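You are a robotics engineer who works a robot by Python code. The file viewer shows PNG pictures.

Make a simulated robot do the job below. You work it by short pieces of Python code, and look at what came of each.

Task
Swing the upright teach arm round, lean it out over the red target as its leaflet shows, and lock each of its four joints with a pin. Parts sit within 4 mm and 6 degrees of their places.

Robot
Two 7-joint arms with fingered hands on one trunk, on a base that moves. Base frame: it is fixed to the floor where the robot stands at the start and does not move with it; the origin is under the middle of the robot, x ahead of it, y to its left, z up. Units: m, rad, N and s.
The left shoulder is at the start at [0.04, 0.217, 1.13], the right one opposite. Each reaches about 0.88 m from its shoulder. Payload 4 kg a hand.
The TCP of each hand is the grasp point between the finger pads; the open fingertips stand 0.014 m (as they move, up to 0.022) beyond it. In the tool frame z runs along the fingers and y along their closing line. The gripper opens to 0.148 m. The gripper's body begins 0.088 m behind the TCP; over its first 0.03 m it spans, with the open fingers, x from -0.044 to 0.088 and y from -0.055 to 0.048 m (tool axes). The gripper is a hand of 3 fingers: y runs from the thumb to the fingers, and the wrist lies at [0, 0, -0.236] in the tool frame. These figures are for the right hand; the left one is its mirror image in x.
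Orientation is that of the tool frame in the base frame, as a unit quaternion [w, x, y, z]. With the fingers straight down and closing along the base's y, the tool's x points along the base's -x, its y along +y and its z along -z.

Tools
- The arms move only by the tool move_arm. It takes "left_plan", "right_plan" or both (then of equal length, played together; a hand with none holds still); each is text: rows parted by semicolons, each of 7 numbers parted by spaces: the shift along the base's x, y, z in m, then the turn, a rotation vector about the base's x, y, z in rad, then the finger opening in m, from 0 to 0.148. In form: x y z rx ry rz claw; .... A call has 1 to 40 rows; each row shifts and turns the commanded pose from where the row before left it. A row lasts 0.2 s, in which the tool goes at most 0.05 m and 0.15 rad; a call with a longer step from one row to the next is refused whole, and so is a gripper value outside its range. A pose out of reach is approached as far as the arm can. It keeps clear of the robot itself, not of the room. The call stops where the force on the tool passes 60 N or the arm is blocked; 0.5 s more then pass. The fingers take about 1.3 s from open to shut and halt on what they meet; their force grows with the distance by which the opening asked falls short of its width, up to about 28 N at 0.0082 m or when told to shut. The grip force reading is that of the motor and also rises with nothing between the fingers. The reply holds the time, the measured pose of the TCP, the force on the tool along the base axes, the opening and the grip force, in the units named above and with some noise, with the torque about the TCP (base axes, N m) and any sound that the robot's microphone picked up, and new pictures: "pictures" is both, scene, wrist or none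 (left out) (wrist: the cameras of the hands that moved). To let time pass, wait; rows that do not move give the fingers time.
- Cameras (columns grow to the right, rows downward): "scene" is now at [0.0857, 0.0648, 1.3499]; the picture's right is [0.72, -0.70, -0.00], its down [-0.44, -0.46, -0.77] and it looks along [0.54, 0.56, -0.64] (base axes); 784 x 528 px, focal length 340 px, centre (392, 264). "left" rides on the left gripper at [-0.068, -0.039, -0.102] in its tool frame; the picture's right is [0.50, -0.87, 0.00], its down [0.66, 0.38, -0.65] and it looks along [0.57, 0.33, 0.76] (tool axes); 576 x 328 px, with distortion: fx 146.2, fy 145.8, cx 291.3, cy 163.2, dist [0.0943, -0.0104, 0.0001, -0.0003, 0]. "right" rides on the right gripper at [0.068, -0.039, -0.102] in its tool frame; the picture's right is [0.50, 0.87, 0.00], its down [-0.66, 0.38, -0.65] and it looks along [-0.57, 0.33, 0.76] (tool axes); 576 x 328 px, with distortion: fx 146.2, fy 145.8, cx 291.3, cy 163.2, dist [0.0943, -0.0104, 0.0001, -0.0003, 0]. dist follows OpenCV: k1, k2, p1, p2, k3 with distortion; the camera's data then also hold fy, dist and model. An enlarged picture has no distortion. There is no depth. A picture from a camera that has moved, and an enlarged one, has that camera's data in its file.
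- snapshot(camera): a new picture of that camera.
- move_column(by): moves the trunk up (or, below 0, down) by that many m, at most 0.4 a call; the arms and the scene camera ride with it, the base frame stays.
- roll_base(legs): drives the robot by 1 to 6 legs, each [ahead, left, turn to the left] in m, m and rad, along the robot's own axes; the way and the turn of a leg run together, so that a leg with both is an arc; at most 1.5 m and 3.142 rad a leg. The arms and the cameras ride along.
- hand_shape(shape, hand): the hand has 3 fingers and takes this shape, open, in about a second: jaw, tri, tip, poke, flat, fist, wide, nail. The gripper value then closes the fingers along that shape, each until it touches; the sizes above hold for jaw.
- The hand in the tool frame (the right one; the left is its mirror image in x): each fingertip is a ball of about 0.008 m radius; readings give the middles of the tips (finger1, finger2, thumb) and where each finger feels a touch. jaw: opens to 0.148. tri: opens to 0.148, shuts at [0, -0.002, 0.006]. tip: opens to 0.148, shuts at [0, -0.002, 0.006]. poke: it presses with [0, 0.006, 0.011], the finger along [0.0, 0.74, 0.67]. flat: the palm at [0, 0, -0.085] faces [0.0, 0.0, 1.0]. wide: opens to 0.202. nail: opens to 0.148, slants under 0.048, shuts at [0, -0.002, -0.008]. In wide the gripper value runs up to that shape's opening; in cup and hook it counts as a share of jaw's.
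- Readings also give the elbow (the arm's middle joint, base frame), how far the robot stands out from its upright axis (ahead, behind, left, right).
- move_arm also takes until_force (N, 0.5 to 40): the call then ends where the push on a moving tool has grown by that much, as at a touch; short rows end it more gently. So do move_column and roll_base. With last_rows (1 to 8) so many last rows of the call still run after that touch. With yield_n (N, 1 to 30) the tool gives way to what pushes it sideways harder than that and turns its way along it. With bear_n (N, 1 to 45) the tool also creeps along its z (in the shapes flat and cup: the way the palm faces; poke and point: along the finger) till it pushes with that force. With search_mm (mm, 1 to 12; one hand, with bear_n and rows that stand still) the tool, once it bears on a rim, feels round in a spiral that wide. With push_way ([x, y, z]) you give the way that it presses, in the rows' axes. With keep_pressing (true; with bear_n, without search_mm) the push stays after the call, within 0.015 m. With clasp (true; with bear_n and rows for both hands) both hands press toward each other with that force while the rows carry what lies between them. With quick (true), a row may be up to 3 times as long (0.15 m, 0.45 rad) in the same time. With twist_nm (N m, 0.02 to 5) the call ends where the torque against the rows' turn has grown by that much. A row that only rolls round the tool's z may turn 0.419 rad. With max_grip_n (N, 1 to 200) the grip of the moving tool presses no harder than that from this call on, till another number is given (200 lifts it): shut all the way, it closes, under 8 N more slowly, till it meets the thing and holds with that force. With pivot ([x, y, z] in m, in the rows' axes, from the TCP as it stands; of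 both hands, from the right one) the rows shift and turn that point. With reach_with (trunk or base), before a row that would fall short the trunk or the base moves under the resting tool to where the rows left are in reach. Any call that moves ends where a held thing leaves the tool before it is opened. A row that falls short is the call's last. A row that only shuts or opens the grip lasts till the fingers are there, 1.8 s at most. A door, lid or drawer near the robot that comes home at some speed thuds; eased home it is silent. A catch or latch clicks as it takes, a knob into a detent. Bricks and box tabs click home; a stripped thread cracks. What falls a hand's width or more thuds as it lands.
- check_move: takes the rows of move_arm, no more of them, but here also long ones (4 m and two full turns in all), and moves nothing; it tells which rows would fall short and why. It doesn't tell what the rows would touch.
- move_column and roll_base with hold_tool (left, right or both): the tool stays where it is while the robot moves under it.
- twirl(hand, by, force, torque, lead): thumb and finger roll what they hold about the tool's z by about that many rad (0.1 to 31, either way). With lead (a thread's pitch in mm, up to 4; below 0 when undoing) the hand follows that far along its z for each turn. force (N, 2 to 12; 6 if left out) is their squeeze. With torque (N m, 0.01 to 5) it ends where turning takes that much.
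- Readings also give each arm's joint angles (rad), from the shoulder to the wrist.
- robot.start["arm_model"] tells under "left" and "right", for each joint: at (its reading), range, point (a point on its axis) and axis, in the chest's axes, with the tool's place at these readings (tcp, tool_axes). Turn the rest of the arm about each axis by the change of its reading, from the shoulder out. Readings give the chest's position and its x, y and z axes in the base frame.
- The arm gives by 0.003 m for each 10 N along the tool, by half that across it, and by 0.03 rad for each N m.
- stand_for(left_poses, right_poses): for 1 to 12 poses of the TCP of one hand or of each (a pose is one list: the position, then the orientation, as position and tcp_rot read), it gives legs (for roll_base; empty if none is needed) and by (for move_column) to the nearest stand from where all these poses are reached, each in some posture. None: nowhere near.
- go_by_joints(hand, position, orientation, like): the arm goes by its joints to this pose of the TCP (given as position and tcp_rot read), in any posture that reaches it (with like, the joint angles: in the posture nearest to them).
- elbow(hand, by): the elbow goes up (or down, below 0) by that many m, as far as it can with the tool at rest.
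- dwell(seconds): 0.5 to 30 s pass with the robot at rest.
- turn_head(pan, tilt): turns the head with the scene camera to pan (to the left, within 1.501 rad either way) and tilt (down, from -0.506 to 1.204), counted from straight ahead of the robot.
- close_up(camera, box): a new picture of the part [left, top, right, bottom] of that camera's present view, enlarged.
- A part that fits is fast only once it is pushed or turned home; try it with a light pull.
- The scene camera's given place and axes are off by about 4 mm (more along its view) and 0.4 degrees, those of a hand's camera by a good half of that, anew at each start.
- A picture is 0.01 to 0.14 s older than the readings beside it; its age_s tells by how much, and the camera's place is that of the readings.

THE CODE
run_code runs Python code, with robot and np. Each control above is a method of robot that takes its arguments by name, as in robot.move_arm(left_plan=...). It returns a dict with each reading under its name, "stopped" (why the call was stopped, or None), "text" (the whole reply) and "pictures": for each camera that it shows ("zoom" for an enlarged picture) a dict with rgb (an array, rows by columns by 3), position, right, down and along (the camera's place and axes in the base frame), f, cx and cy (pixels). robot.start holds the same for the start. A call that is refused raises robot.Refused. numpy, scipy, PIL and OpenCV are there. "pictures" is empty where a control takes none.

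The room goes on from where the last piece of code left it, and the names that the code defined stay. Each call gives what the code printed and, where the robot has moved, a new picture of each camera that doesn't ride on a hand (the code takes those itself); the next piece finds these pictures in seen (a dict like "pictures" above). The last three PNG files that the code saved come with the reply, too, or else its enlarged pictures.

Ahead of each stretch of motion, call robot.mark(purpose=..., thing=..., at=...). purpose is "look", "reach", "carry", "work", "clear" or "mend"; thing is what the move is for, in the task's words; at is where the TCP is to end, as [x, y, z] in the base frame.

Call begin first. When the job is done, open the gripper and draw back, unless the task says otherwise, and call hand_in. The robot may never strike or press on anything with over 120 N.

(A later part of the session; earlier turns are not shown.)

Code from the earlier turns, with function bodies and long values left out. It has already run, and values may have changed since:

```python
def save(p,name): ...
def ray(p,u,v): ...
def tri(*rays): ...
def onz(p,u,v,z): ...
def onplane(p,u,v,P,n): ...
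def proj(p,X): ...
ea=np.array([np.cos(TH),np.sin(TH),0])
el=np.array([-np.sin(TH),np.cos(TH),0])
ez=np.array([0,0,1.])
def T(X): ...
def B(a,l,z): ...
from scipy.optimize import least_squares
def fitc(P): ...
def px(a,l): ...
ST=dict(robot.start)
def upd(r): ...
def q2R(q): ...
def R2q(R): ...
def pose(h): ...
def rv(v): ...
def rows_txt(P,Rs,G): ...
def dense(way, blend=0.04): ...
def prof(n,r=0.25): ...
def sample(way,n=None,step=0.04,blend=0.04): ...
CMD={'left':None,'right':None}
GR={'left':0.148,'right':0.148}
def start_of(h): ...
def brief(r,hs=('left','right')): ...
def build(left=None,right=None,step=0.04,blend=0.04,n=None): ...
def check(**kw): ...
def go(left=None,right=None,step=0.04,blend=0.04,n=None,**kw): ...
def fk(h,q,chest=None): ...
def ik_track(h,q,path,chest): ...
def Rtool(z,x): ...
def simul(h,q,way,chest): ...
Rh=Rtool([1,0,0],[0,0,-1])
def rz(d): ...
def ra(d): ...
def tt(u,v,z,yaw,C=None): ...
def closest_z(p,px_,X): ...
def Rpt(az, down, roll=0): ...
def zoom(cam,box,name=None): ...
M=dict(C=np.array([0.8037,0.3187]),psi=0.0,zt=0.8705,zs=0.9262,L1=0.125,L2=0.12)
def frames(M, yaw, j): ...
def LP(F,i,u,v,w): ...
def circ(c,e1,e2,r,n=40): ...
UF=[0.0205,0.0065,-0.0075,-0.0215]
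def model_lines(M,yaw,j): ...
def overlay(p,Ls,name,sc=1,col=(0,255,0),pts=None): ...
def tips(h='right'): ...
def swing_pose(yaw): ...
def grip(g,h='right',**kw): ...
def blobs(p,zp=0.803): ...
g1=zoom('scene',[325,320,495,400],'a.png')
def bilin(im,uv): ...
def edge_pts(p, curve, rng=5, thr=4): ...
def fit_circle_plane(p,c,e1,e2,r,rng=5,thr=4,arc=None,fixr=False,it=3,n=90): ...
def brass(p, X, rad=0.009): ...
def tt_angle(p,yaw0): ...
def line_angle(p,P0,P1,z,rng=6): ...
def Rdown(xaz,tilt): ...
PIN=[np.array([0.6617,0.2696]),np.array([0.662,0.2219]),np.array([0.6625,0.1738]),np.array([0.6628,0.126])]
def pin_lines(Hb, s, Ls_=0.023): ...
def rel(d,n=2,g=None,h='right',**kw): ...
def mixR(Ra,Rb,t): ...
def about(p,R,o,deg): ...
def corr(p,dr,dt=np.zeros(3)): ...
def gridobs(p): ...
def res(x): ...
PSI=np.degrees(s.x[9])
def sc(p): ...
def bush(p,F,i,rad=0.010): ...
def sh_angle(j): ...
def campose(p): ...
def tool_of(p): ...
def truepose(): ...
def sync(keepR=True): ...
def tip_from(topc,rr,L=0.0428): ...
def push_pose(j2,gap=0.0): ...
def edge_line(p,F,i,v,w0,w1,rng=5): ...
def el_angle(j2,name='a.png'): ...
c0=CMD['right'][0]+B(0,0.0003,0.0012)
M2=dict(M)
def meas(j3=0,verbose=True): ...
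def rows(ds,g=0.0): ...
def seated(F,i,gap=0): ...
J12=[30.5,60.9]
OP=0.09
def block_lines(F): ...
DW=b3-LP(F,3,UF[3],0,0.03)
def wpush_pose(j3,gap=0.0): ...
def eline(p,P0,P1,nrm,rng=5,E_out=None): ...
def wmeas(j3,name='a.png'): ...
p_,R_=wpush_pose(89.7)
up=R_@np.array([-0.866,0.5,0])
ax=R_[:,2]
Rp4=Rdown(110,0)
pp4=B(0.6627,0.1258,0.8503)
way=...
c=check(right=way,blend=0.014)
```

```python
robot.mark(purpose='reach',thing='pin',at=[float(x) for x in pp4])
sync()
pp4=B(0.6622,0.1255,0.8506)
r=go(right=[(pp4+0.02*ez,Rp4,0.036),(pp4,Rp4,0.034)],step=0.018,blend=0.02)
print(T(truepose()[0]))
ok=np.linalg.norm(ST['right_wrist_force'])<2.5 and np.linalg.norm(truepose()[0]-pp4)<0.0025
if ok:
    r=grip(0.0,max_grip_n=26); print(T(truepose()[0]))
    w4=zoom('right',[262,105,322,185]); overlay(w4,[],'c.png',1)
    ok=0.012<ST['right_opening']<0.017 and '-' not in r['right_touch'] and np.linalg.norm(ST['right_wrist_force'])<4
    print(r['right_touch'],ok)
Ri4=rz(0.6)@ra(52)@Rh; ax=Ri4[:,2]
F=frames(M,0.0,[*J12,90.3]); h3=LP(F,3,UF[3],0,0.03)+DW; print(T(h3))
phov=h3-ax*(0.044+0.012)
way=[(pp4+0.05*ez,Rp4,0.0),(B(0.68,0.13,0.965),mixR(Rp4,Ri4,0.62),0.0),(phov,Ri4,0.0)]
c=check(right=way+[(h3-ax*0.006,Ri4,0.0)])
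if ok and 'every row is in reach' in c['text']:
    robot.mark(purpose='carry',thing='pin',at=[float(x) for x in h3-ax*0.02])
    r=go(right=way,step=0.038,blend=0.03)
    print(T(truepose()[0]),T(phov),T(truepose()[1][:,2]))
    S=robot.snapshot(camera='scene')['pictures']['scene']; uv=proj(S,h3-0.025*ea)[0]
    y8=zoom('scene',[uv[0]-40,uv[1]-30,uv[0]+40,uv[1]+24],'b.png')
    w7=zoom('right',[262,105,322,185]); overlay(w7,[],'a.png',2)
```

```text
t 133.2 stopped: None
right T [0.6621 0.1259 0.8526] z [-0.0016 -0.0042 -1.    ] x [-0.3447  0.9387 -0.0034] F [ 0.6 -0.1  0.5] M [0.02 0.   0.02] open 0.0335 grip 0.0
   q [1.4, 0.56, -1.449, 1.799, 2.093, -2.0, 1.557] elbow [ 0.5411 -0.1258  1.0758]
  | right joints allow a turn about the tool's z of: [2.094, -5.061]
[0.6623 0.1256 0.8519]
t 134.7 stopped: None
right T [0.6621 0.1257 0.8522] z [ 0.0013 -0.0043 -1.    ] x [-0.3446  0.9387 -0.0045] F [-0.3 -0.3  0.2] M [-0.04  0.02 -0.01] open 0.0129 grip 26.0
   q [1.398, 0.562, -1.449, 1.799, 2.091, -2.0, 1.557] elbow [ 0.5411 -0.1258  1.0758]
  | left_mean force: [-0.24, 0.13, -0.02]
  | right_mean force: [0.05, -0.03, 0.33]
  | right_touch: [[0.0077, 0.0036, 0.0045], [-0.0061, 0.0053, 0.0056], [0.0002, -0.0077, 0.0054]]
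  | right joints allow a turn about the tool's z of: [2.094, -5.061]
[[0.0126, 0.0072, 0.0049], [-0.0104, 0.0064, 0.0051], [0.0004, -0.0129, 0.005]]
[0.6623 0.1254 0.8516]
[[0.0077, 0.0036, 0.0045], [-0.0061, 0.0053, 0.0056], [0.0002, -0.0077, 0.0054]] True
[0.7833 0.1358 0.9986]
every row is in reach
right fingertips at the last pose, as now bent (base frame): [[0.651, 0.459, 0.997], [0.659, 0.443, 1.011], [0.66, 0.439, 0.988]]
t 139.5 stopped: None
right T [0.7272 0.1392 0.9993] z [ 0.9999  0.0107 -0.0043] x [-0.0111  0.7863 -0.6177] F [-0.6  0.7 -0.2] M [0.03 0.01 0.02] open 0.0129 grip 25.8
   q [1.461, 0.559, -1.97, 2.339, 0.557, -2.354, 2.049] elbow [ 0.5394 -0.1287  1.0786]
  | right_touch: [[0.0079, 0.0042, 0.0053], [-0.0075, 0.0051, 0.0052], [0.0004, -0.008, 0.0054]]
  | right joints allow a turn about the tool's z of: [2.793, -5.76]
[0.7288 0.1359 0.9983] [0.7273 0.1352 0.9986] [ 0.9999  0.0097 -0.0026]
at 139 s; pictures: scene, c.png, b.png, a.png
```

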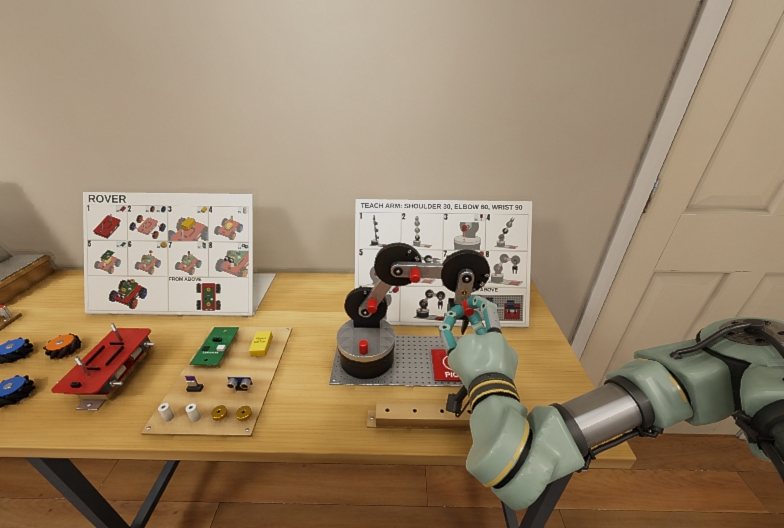

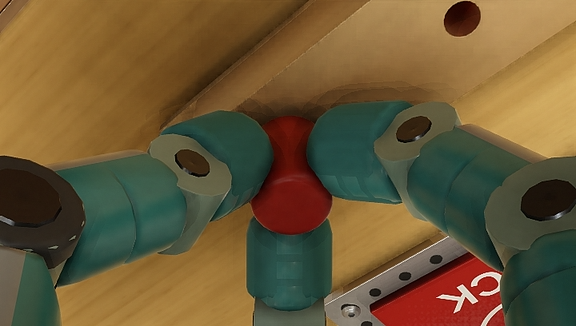

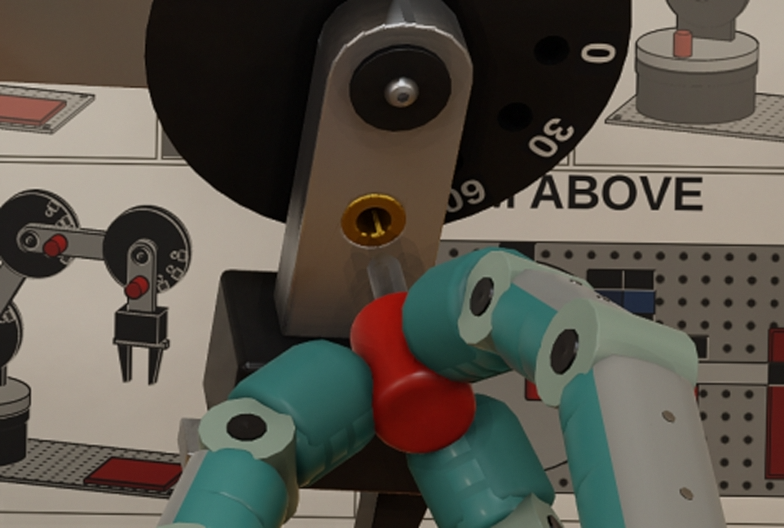

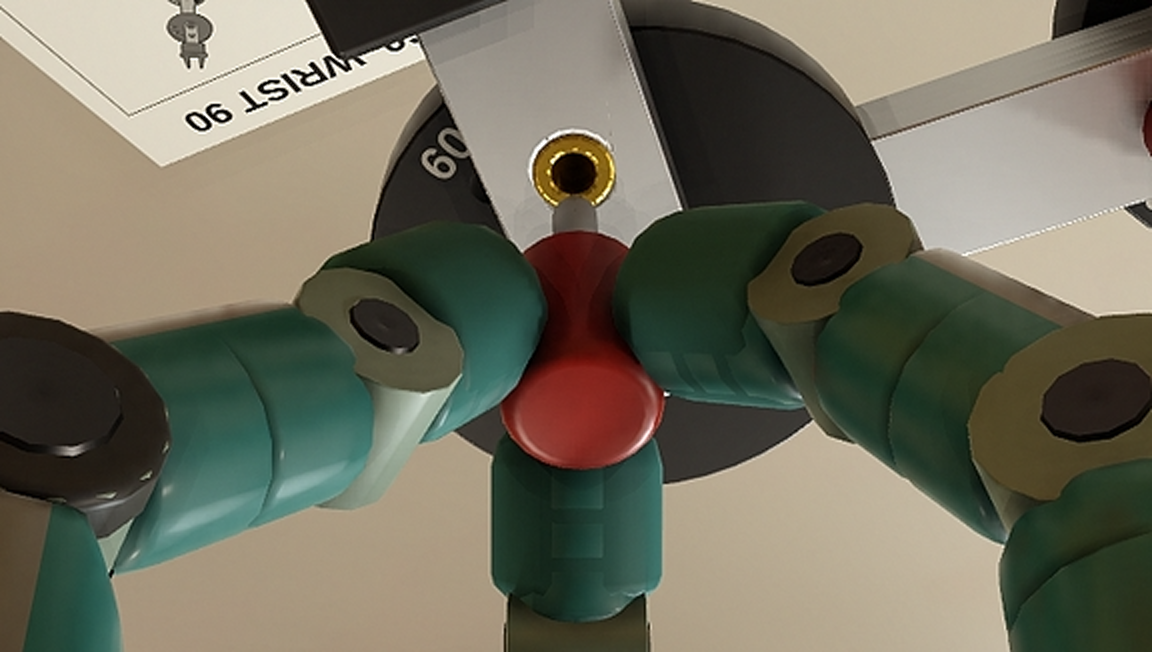

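```python
hole,e2_=tri(ray(y8,373,219),ray(w7,574/2,171/2)); topc,e3_=tri(ray(y8,425,416),ray(w7,582/2,411/2)); tip2,e4=tri(ray(y8,383,266),ray(w7,575/2,216/2))
s_=(tip2-topc)/np.linalg.norm(tip2-topc); d=T(hole-tip2)
print(T(hole),e2_,T(topc),e3_,T(tip2),e4,T(s_),np.linalg.norm(tip2-topc),d)
assert abs(d[1])<0.003 and abs(d[2])<0.003
robot.mark(purpose='work',thing='pin',at=[float(x) for x in CMD['right'][0]+0.04*ax])
c0=CMD['right'][0]+B(0,d[1],d[2])
r=go(right=[(c0+(d[0]-0.0055)*ea,Ri4,0.0),(c0+(d[0]+0.011)*ea,Ri4,0.0)],n=8,blend=0,until_force=5,max_grip_n=28)
print(T(truepose()[0]))
y8=zoom('scene',[uv[0]-40,uv[1]-30,uv[0]+40,uv[1]+24],'b.png')
w7=zoom('right',[262,105,322,185]); overlay(w7,[],'a.png',2)
def yawnow():
    ya=zoom('scene',[325,310,415,385]); return line_angle(ya,tt(.0205,.025,M['zt'],1),tt(.0205,-.025,M['zt'],1),M['zt'])[1]-0.17
print('yaw',yawnow())
```

```text
[0.7817 0.1366 0.9982] [0.0006941381636117191, 0.0006941381636116734] [0.7263 0.1367 0.9981] [0.0009094795129907363, 0.000909479512990804] [0.7681 0.1368 0.9979] [0.0006092383905958824, 0.00060923839059594] [ 1.      0.0025 -0.0059] 0.041819394113990584 [ 0.0137 -0.0002  0.0004]
Traceback (most recent call last):
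  File "code76", line 6, in <module>
    robot.mark(purpose='work',thing='pin',at=[float(x) for x in CMD['right'][0]+0.04*ax])
                                                                ~~~~~~~~~~~~^^^
TypeError: 'NoneType' object is not subscriptable
at 139 s; pictures: none, as the robot has not moved
```

```python
CMD['right']=(truepose()[0],Ri4)
robot.mark(purpose='work',thing='pin',at=[float(x) for x in CMD['right'][0]+0.04*ax])
c0=CMD['right'][0]+B(0,d[1],d[2])
r=go(right=[(c0+(d[0]-0.0055)*ea,Ri4,0.0),(c0+(d[0]+0.011)*ea,Ri4,0.0)],n=8,blend=0,until_force=5,max_grip_n=28)
print(T(truepose()[0]))
y8=zoom('scene',[uv[0]-40,uv[1]-30,uv[0]+40,uv[1]+24],'b.png')
w7=zoom('right',[262,105,322,185]); overlay(w7,[],'a.png',2)
def yawnow():
    ya=zoom('scene',[325,310,415,385]); return line_angle(ya,tt(.0205,.025,M['zt'],1),tt(.0205,-.025,M['zt'],1),M['zt'])[1]-0.17
print('yaw',yawnow())
```

```text
t 141.8 stopped: None
right T [0.7503 0.136  0.998 ] z [ 0.9999  0.012  -0.0006] x [-0.0098  0.7858 -0.6184] F [-2.2  1.  -0.2] M [-0.02 -0.01  0.04] open 0.0131 grip 28.0
   q [1.538, 0.552, -2.026, 2.272, 0.531, -2.234, 2.049] elbow [ 0.5429 -0.1252  1.1041]
  | right_touch: [[0.009, 0.0042, 0.0042], [-0.0078, 0.0033, 0.0038], [0.0003, -0.0069, 0.0051]]
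  | right joints allow a turn about the tool's z of: [2.793, -5.76]
[0.7516 0.1339 0.9983]
yaw 0.6821172210164521
at 142 s; pictures: scene, b.png, a.png
```

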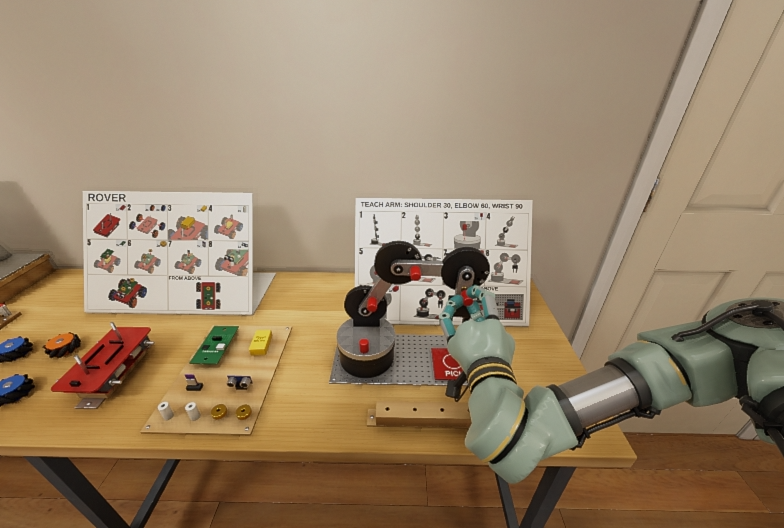

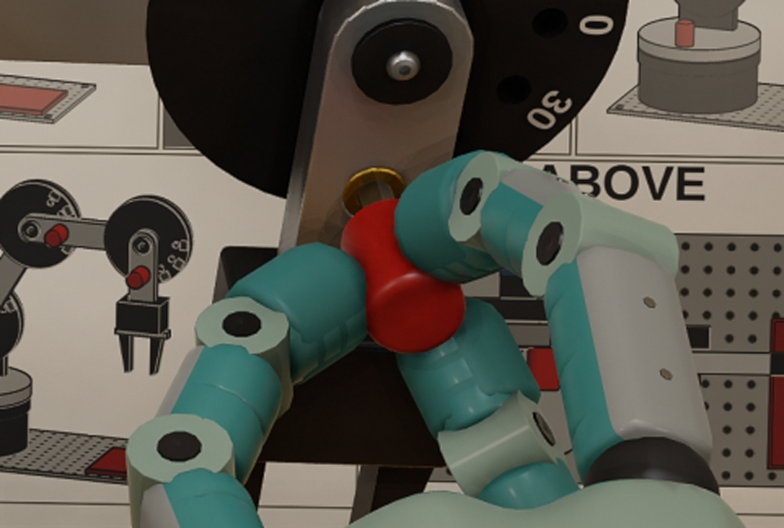

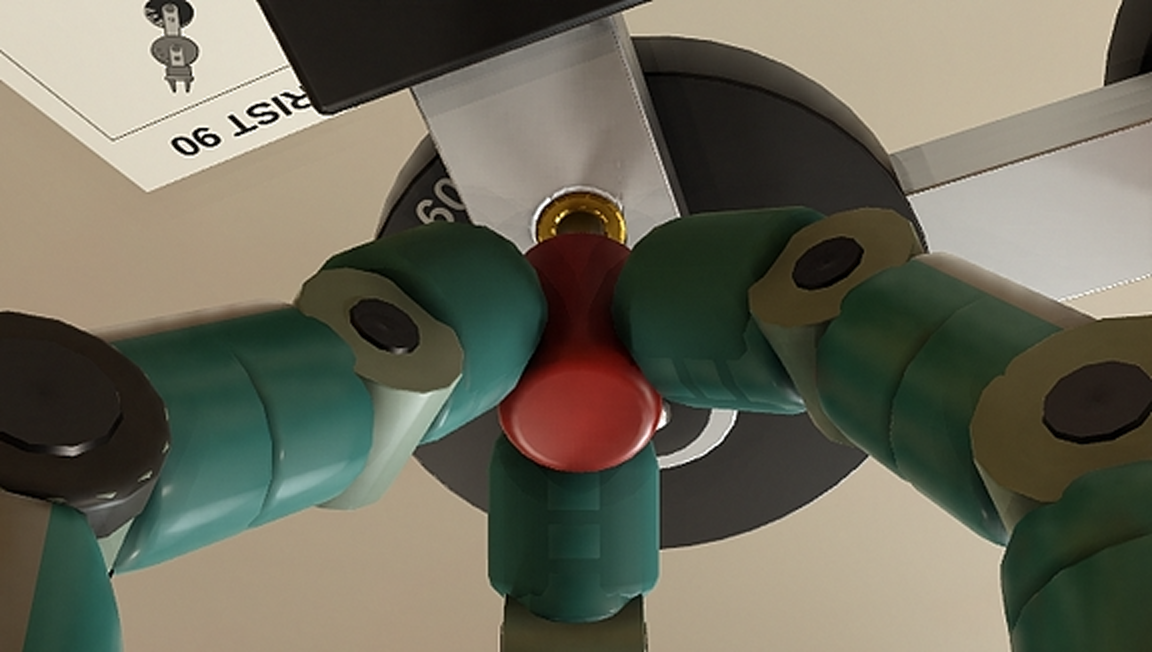

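```python
ax2=rz(1.0)@ax
plan='; '.join('%.6f %.6f %.6f 0 0 %.5f 0'%(*(0.003*ea),np.radians(0.3) if i<5 else 0) for i in range(11))
r=upd(robot.move_arm(right_plan=plan,until_force=19)); CMD['right']=None; brief(r,('right',)); print(T(truepose()[0]))
y8=zoom('scene',[uv[0]-40,uv[1]-36,uv[0]+40,uv[1]+18],'b.png')
w7=zoom('right',[262,105,322,185]); overlay(w7,[],'a.png',2); print('yaw',yawnow())
```

```text
t 144.8 stopped: stopped in row 11 (right hand): the force on the tool changed by as much as was asked; the commanded pose now lies on the row's line, as far along as the tool got
right T [0.7707 0.1351 0.9983] z [ 0.9993  0.0365 -0.0054] x [-0.032   0.7835 -0.6206] F [-11.5  -2.7   0.6] M [ 0.01 -0.05 -0.01] open 0.0139 grip 28.0
   q [1.588, 0.55, -2.084, 2.201, 0.454, -2.073, 2.018] elbow [ 0.5452 -0.1259  1.1222]
  | right_touch: [[0.0082, 0.0045, 0.0054], [-0.0084, 0.0043, 0.0053], [0.0, -0.008, 0.0045]]
  | right joints allow a turn about the tool's z of: [2.967, -5.585]
  | heard: snap
  | stopped in row 11 (right hand): the force on the tool changed by as much as was asked; the commanded pose now lies on the row's line, as far along as the tool got
[0.7725 0.1345 0.997 ]
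yaw 2.831220341665159
at 145 s; pictures: scene, b.png, a.png
```

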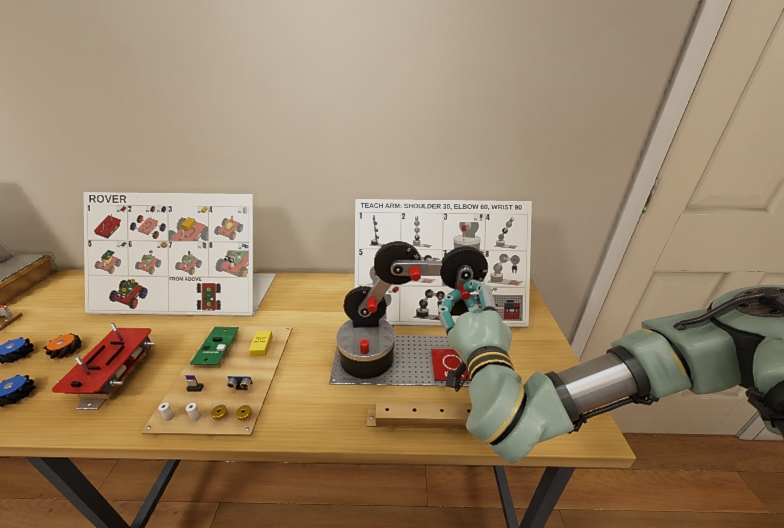

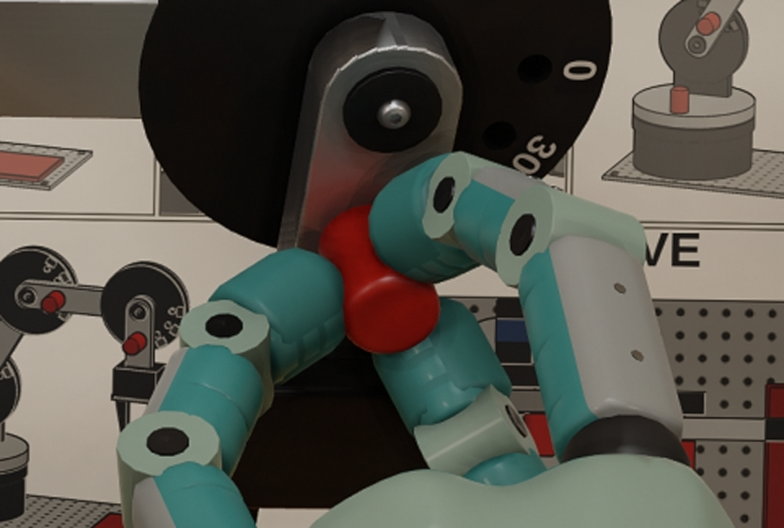

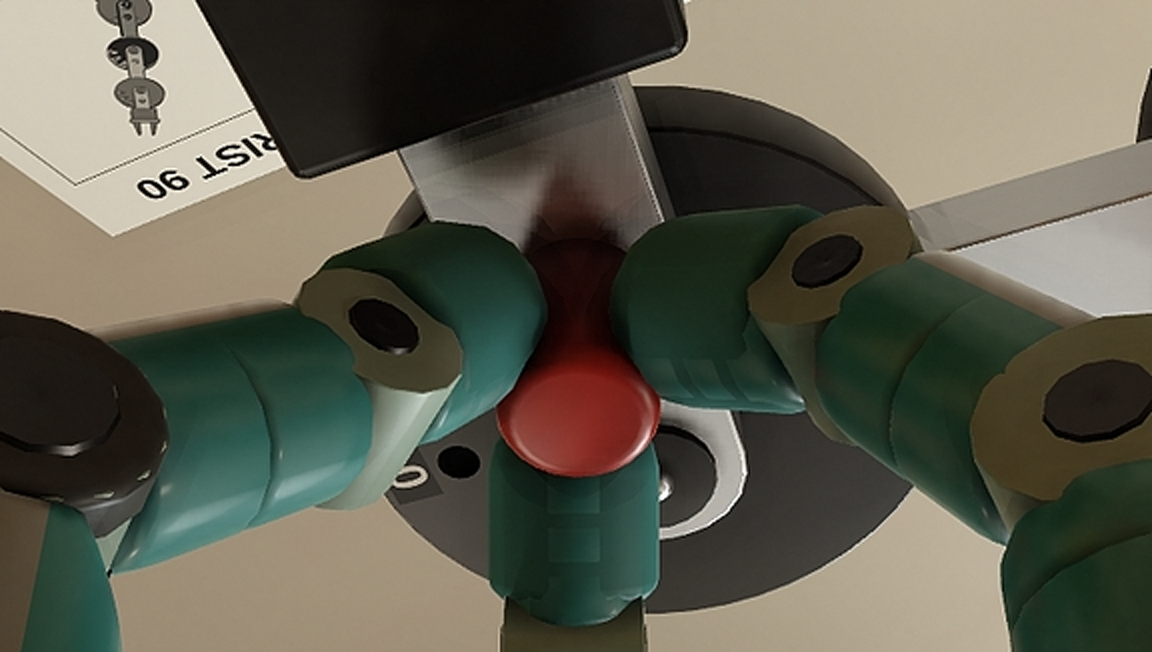

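```python
robot.mark(purpose='work',thing='pin',at=[float(x) for x in truepose()[0]-0.01*ea+0.003*ez])
dd=(-0.0155*ea+0.0055*ez+0.0005*el)/6
plan='; '.join('%.6f %.6f %.6f 0 0 %.5f 0'%(*dd,-np.radians(0.25)) for i in range(6))
r=upd(robot.move_arm(right_plan=plan)); CMD['right']=None; brief(r,('right',)); print(T(truepose()[0]))
def pose_now(name=None):
    yw=yawnow(); M3=dict(M2); M3['zs']=0.9218; M3['C']=np.array([0.8037,0.3196])
    F=frames(M3,yw+PSI,[30.2,60.6,90]); y=sc(zoom('scene',[385,240,505,320])); y['rgb']=np.clip((y['rgb']/255.)**0.6*255,0,255)
    ce,_,_,_=fit_circle_plane(y,LP(F,2,UF[2]-.001,0,0),el,ez,0.0093,rng=6)
    ch,_,_,_=fit_circle_plane(y,LP(F,3,UF[3]-.001,0,0),el,ez,0.0093,rng=9)
    if name: overlay(y,[circ(ce,el,ez,.0093),circ(ch,el,ez,.0093)],name,1.5)
    ce,ch=T(ce),T(ch); a1=np.degrees(np.arctan2(0.3196-ce[1],ce[2]-0.9218)); a2=np.degrees(np.arctan2(ce[1]-ch[1],ch[2]-ce[2]))
    print('yaw %.2f shoulder %.2f forearm %.2f elbow %.2f'%(yw,a1,a2,a2-a1),ce,ch)
pose_now('b.png')
w7=zoom('right',[262,105,322,185]); overlay(w7,[],'a.png',1)
```

```text
t 146.4 stopped: None
right T [0.7617 0.1364 1.003 ] z [ 0.9999  0.015  -0.0061] x [-0.0156  0.7885 -0.6149] F [ 2.3 -1.6 -7.3] M [-0.03  0.1  -0.05] open 0.0138 grip 28.0
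   q [1.55, 0.553, -2.019, 2.244, 0.511, -2.175, 2.018] elbow [ 0.5454 -0.1251  1.1095]
  | right_touch: [[0.008, 0.0046, 0.0051], [-0.0075, 0.0041, 0.005], [-0.0005, -0.008, 0.0052]]
  | right joints allow a turn about the tool's z of: [2.793, -5.585]
[0.7619 0.134  1.0023]
yaw 0.12 shoulder 30.64 forearm 90.76 elbow 60.12 [0.7961 0.2555 1.0299] [0.7837 0.1349 1.0283]
at 146 s; pictures: scene, b.png, a.png
```

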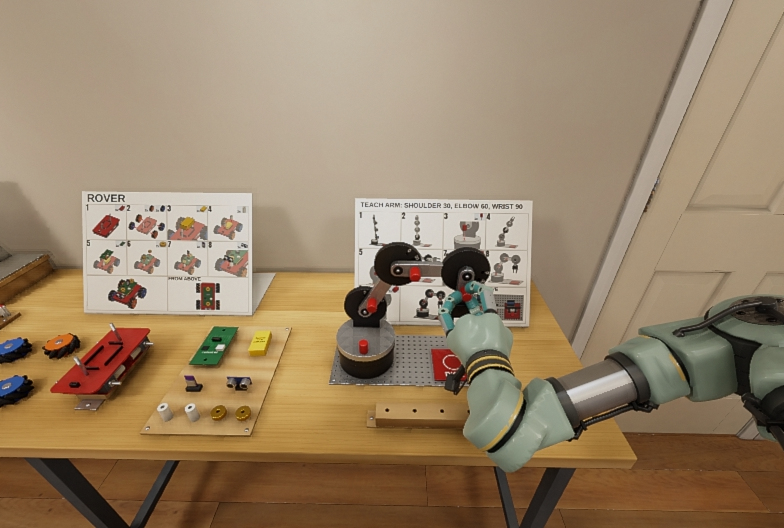

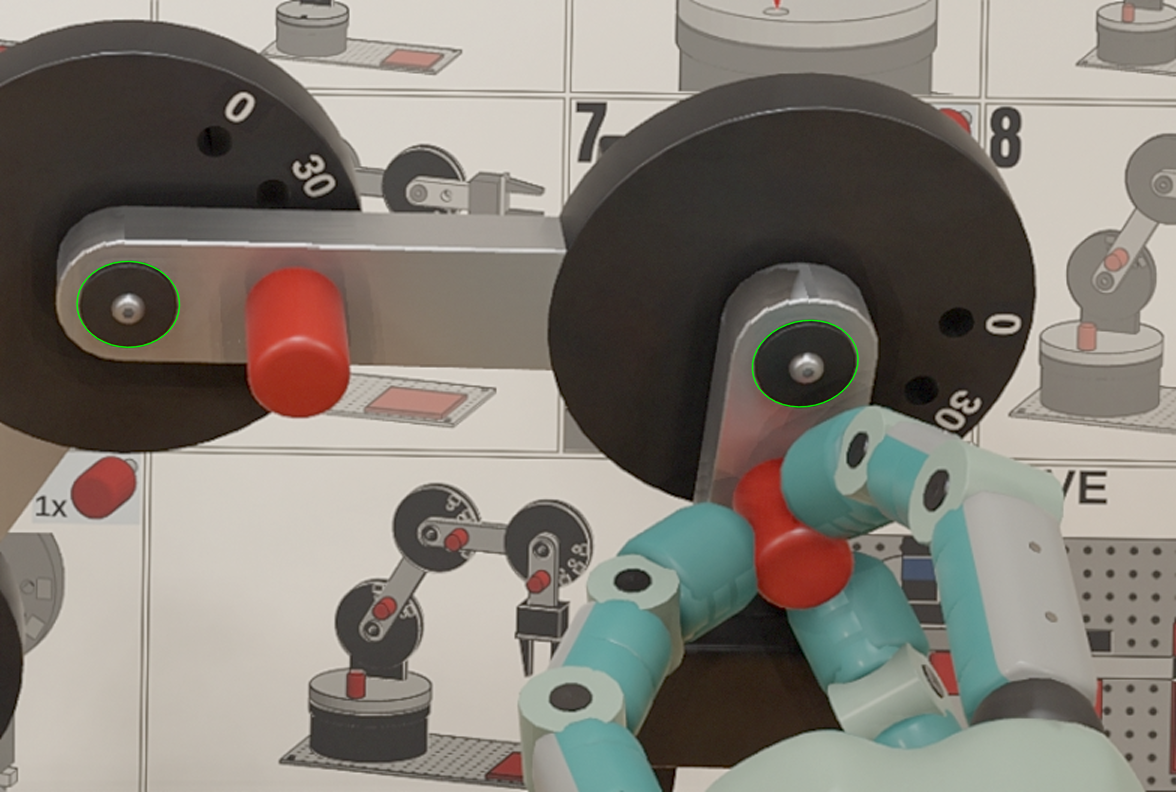

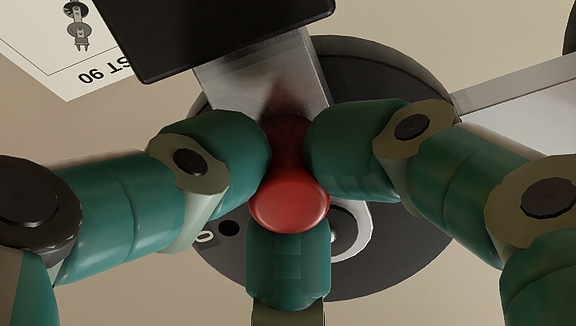

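```python
pend=B(0.62,-0.02,1.03); Rend=rv(el*np.radians(45))@Ri4
robot.mark(purpose='clear',thing='teach arm',at=[float(x) for x in pend])
r=upd(robot.move_arm(right_plan=rows([-0.003*ez+0.001*ea-0.0005*el,np.zeros(3)],0.036))); GR['right']=0.036; brief(r,('right',))
pc,Rc=truepose(); CMD['right']=(pc,Rc)
way=[(pc-0.045*ea,Rc,0.04),(pend,Rend,0.12)]
c=check(right=way)
if 'every row is in reach' in c['text'] and ST['right_opening']>0.03:
    r=go(right=way,step=0.04,blend=0.03)
    pose_now(); y=wmeas(90,'a.png')
    zoom('scene',[320,230,540,400],'b.png')
```

```text
t 147.5 stopped: None
right T [0.7606 0.1349 1.0011] z [0.9999 0.0165 0.0004] x [-0.0127  0.7868 -0.617 ] F [0.6 2.3 0.4] M [ 0.02  0.01 -0.03] open 0.0357 grip 0.1
   q [1.546, 0.553, -2.026, 2.236, 0.496, -2.166, 2.019] elbow [ 0.5434 -0.1287  1.1062]
  | right joints allow a turn about the tool's z of: [2.793, -5.585]
right hand would fall short: row 4, 5, 6, 7, 8, 9, 10, 11 (row 4: joint 4 at its end (1 is at the shoulder); short by 0.005 m and 0.017 rad; the last pose is in reach with the trunk moved by -0.05 m; with reach_with the robot looks for a place from which the rows are in reach)
right fingertips at the last pose, as now bent (base frame): [[0.563, 0.26, 1.022], [0.593, 0.237, 1.042], [0.569, 0.218, 1.011]]
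at 147 s; pictures: scene
```

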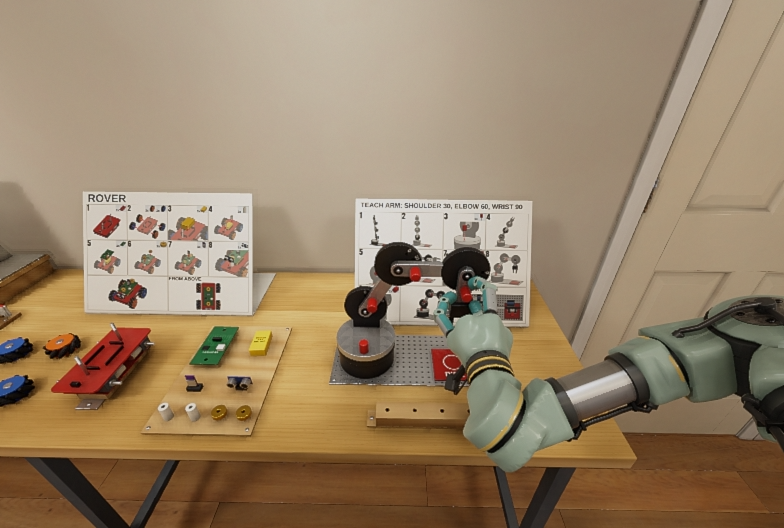

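```python
pend=B(0.62,-0.03,0.97); Rend=rv(el*np.radians(75))@Ri4
way=[(pc-0.032*ea,Rc,0.04),(B(0.675,0.06,0.98),rv(el*np.radians(40))@Ri4,0.07),(pend,Rend,0.12)]
c=check(right=way,blend=0.02)
if 'every row is in reach' in c['text']:
    robot.mark(purpose='clear',thing='teach arm',at=[float(x) for x in pend])
    r=go(right=way,step=0.04,blend=0.02)
    pose_now(); y=wmeas(90,'a.png')
    zoom('scene',[320,230,540,400],'b.png')
```

```text
every row is in reach
right fingertips at the last pose, as now bent (base frame): [[0.564, 0.249, 0.962], [0.601, 0.229, 0.97], [0.566, 0.206, 0.958]]
t 151.3 stopped: None
right T [ 0.6205 -0.032   0.9694] z [ 0.2576  0.0073 -0.9662] x [-0.5978  0.7869 -0.1534] F [ 0.5  0.6 -0.2] M [-0.02 -0.01 -0.01] open 0.1168 grip 0.1
   q [1.946, 1.086, -1.785, 2.206, 2.08, -1.74, 1.009] elbow [ 0.4087 -0.2693  1.197 ]
  | right joints allow a turn about the tool's z of: [2.094, -4.712]
yaw -0.06 shoulder 30.62 forearm 90.59 elbow 59.98 [0.7959 0.2556 1.03  ] [0.7831 0.1351 1.0287]
yaw -0.04 forearm 90.28 90.61 link3 181.20 180.86 block 180.47 182.52 hub-bush 181.74 [0.7832 0.1351 1.0287] [0.7842 0.1361 0.9971]
at 151 s; pictures: scene, a.png, b.png
```

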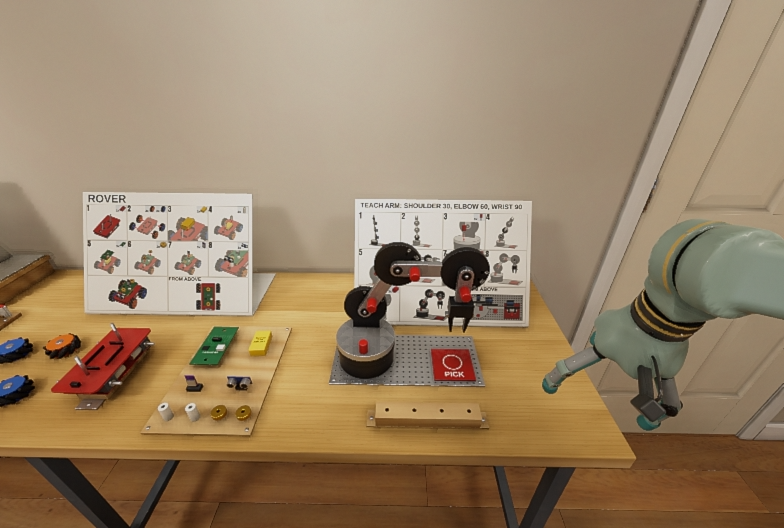

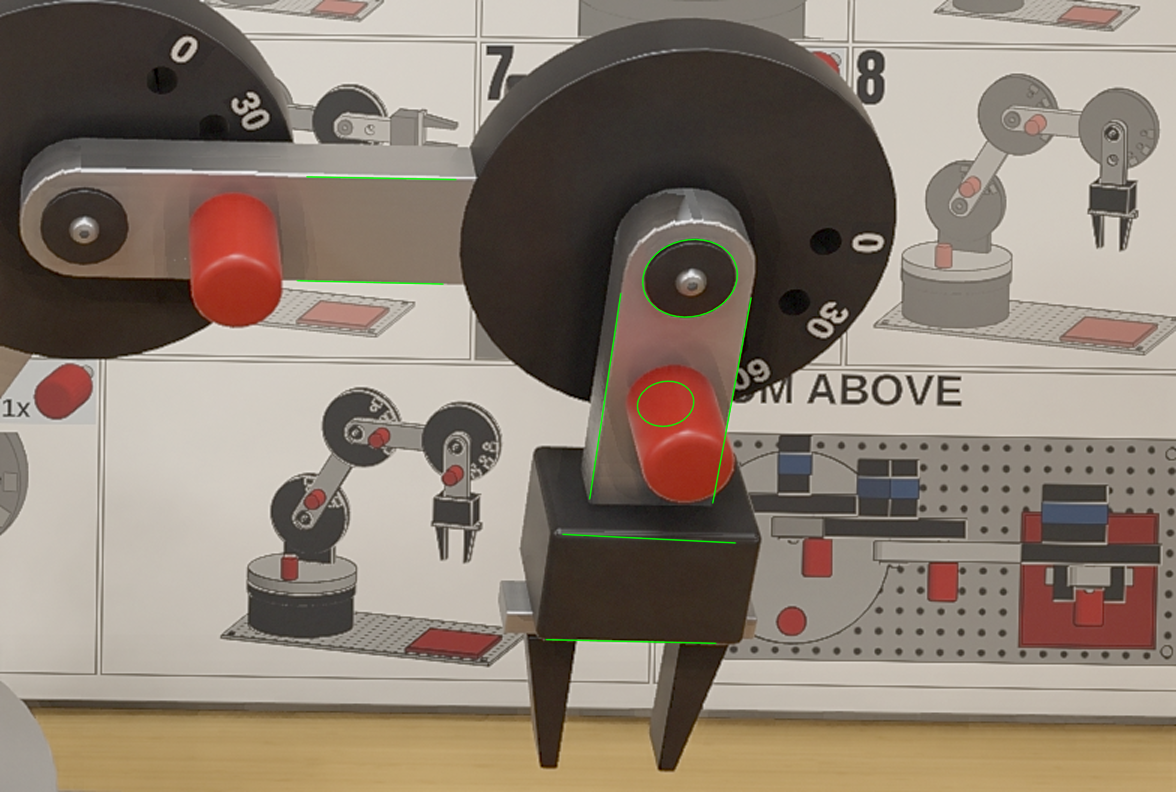

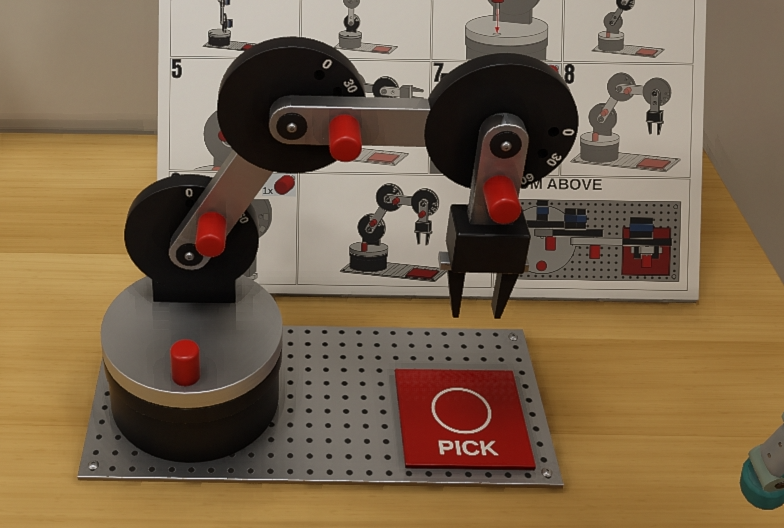

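```python
M3=dict(M2); M3['zs']=0.9218; M3['C']=np.array([0.8037,0.3196])
F=frames(M3,PSI,[30.6,60.0,90.4])
y=sc(zoom('scene',[340,250,490,365]))
Ls=seated(F,1)+seated(F,2)+seated(F,3)
overlay(y,Ls,'a.png',1.8)
ya=zoom('scene',[340,330,390,365]); overlay(ya,pin_lines(tt(-0.046,0,0.8705,0.4,[0.8035,0.3193]),-ez,0.022)[:3],'b.png',1.2)
print('gripper over',T(LP(F,3,-0.0155,0,0.13)),'target',T(onz(sc(g1),588,272,0.808)))
```

```text
gripper over [0.7903 0.1381 0.8982] target [0.7888 0.1371 0.808 ]
at 151 s; pictures: a.png, b.png
```

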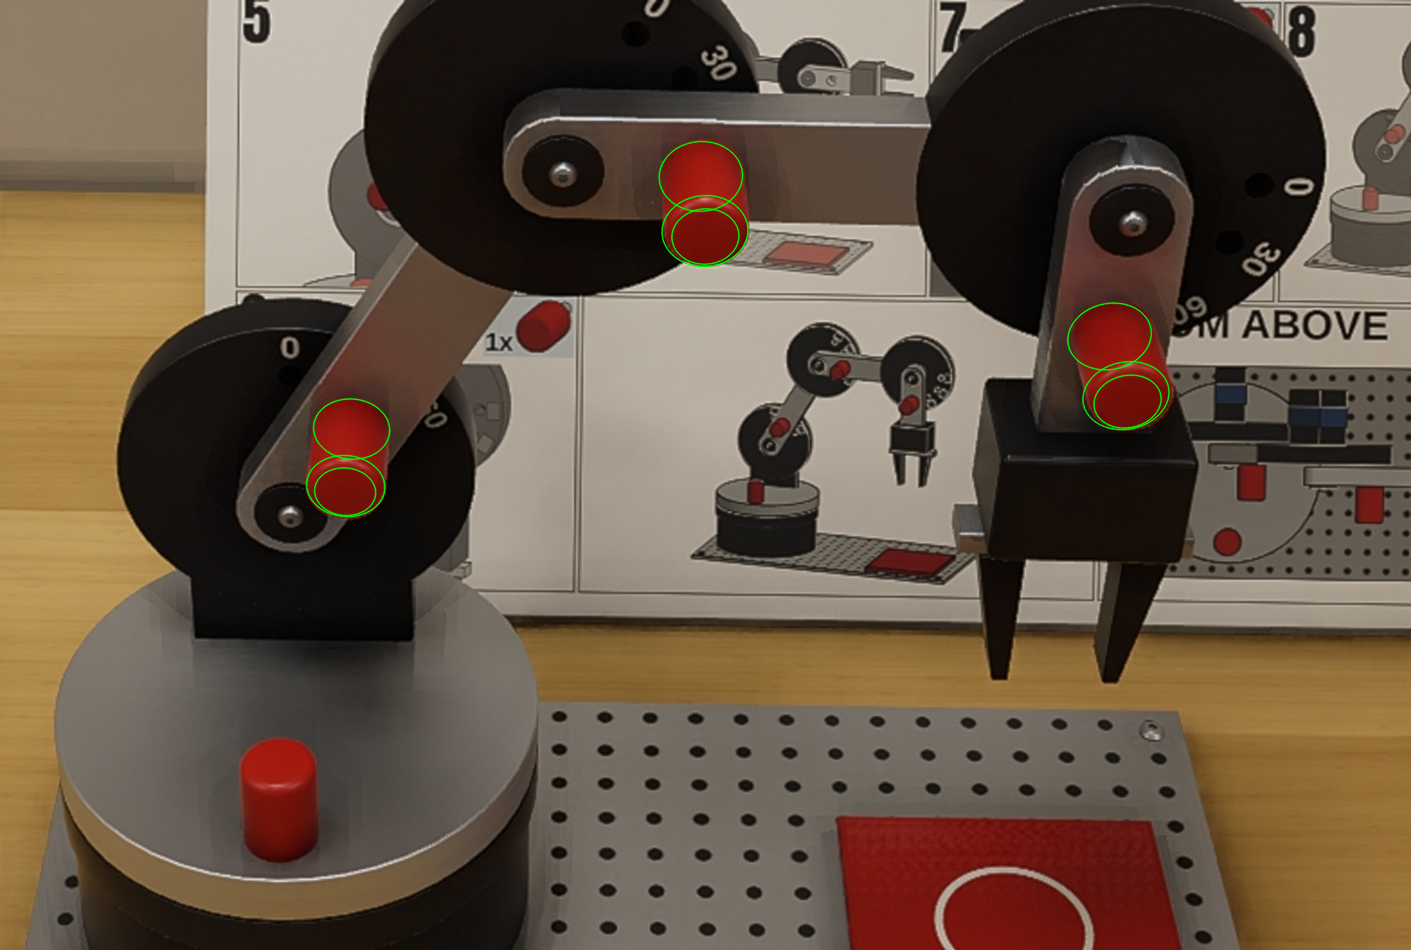

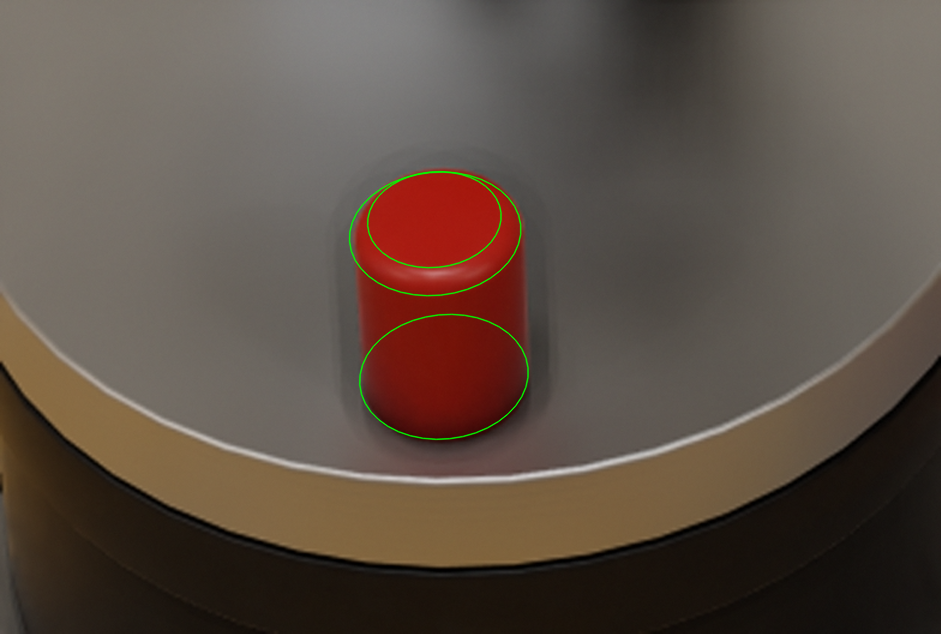

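Request:
hand_in()

```text
Handed in.
```

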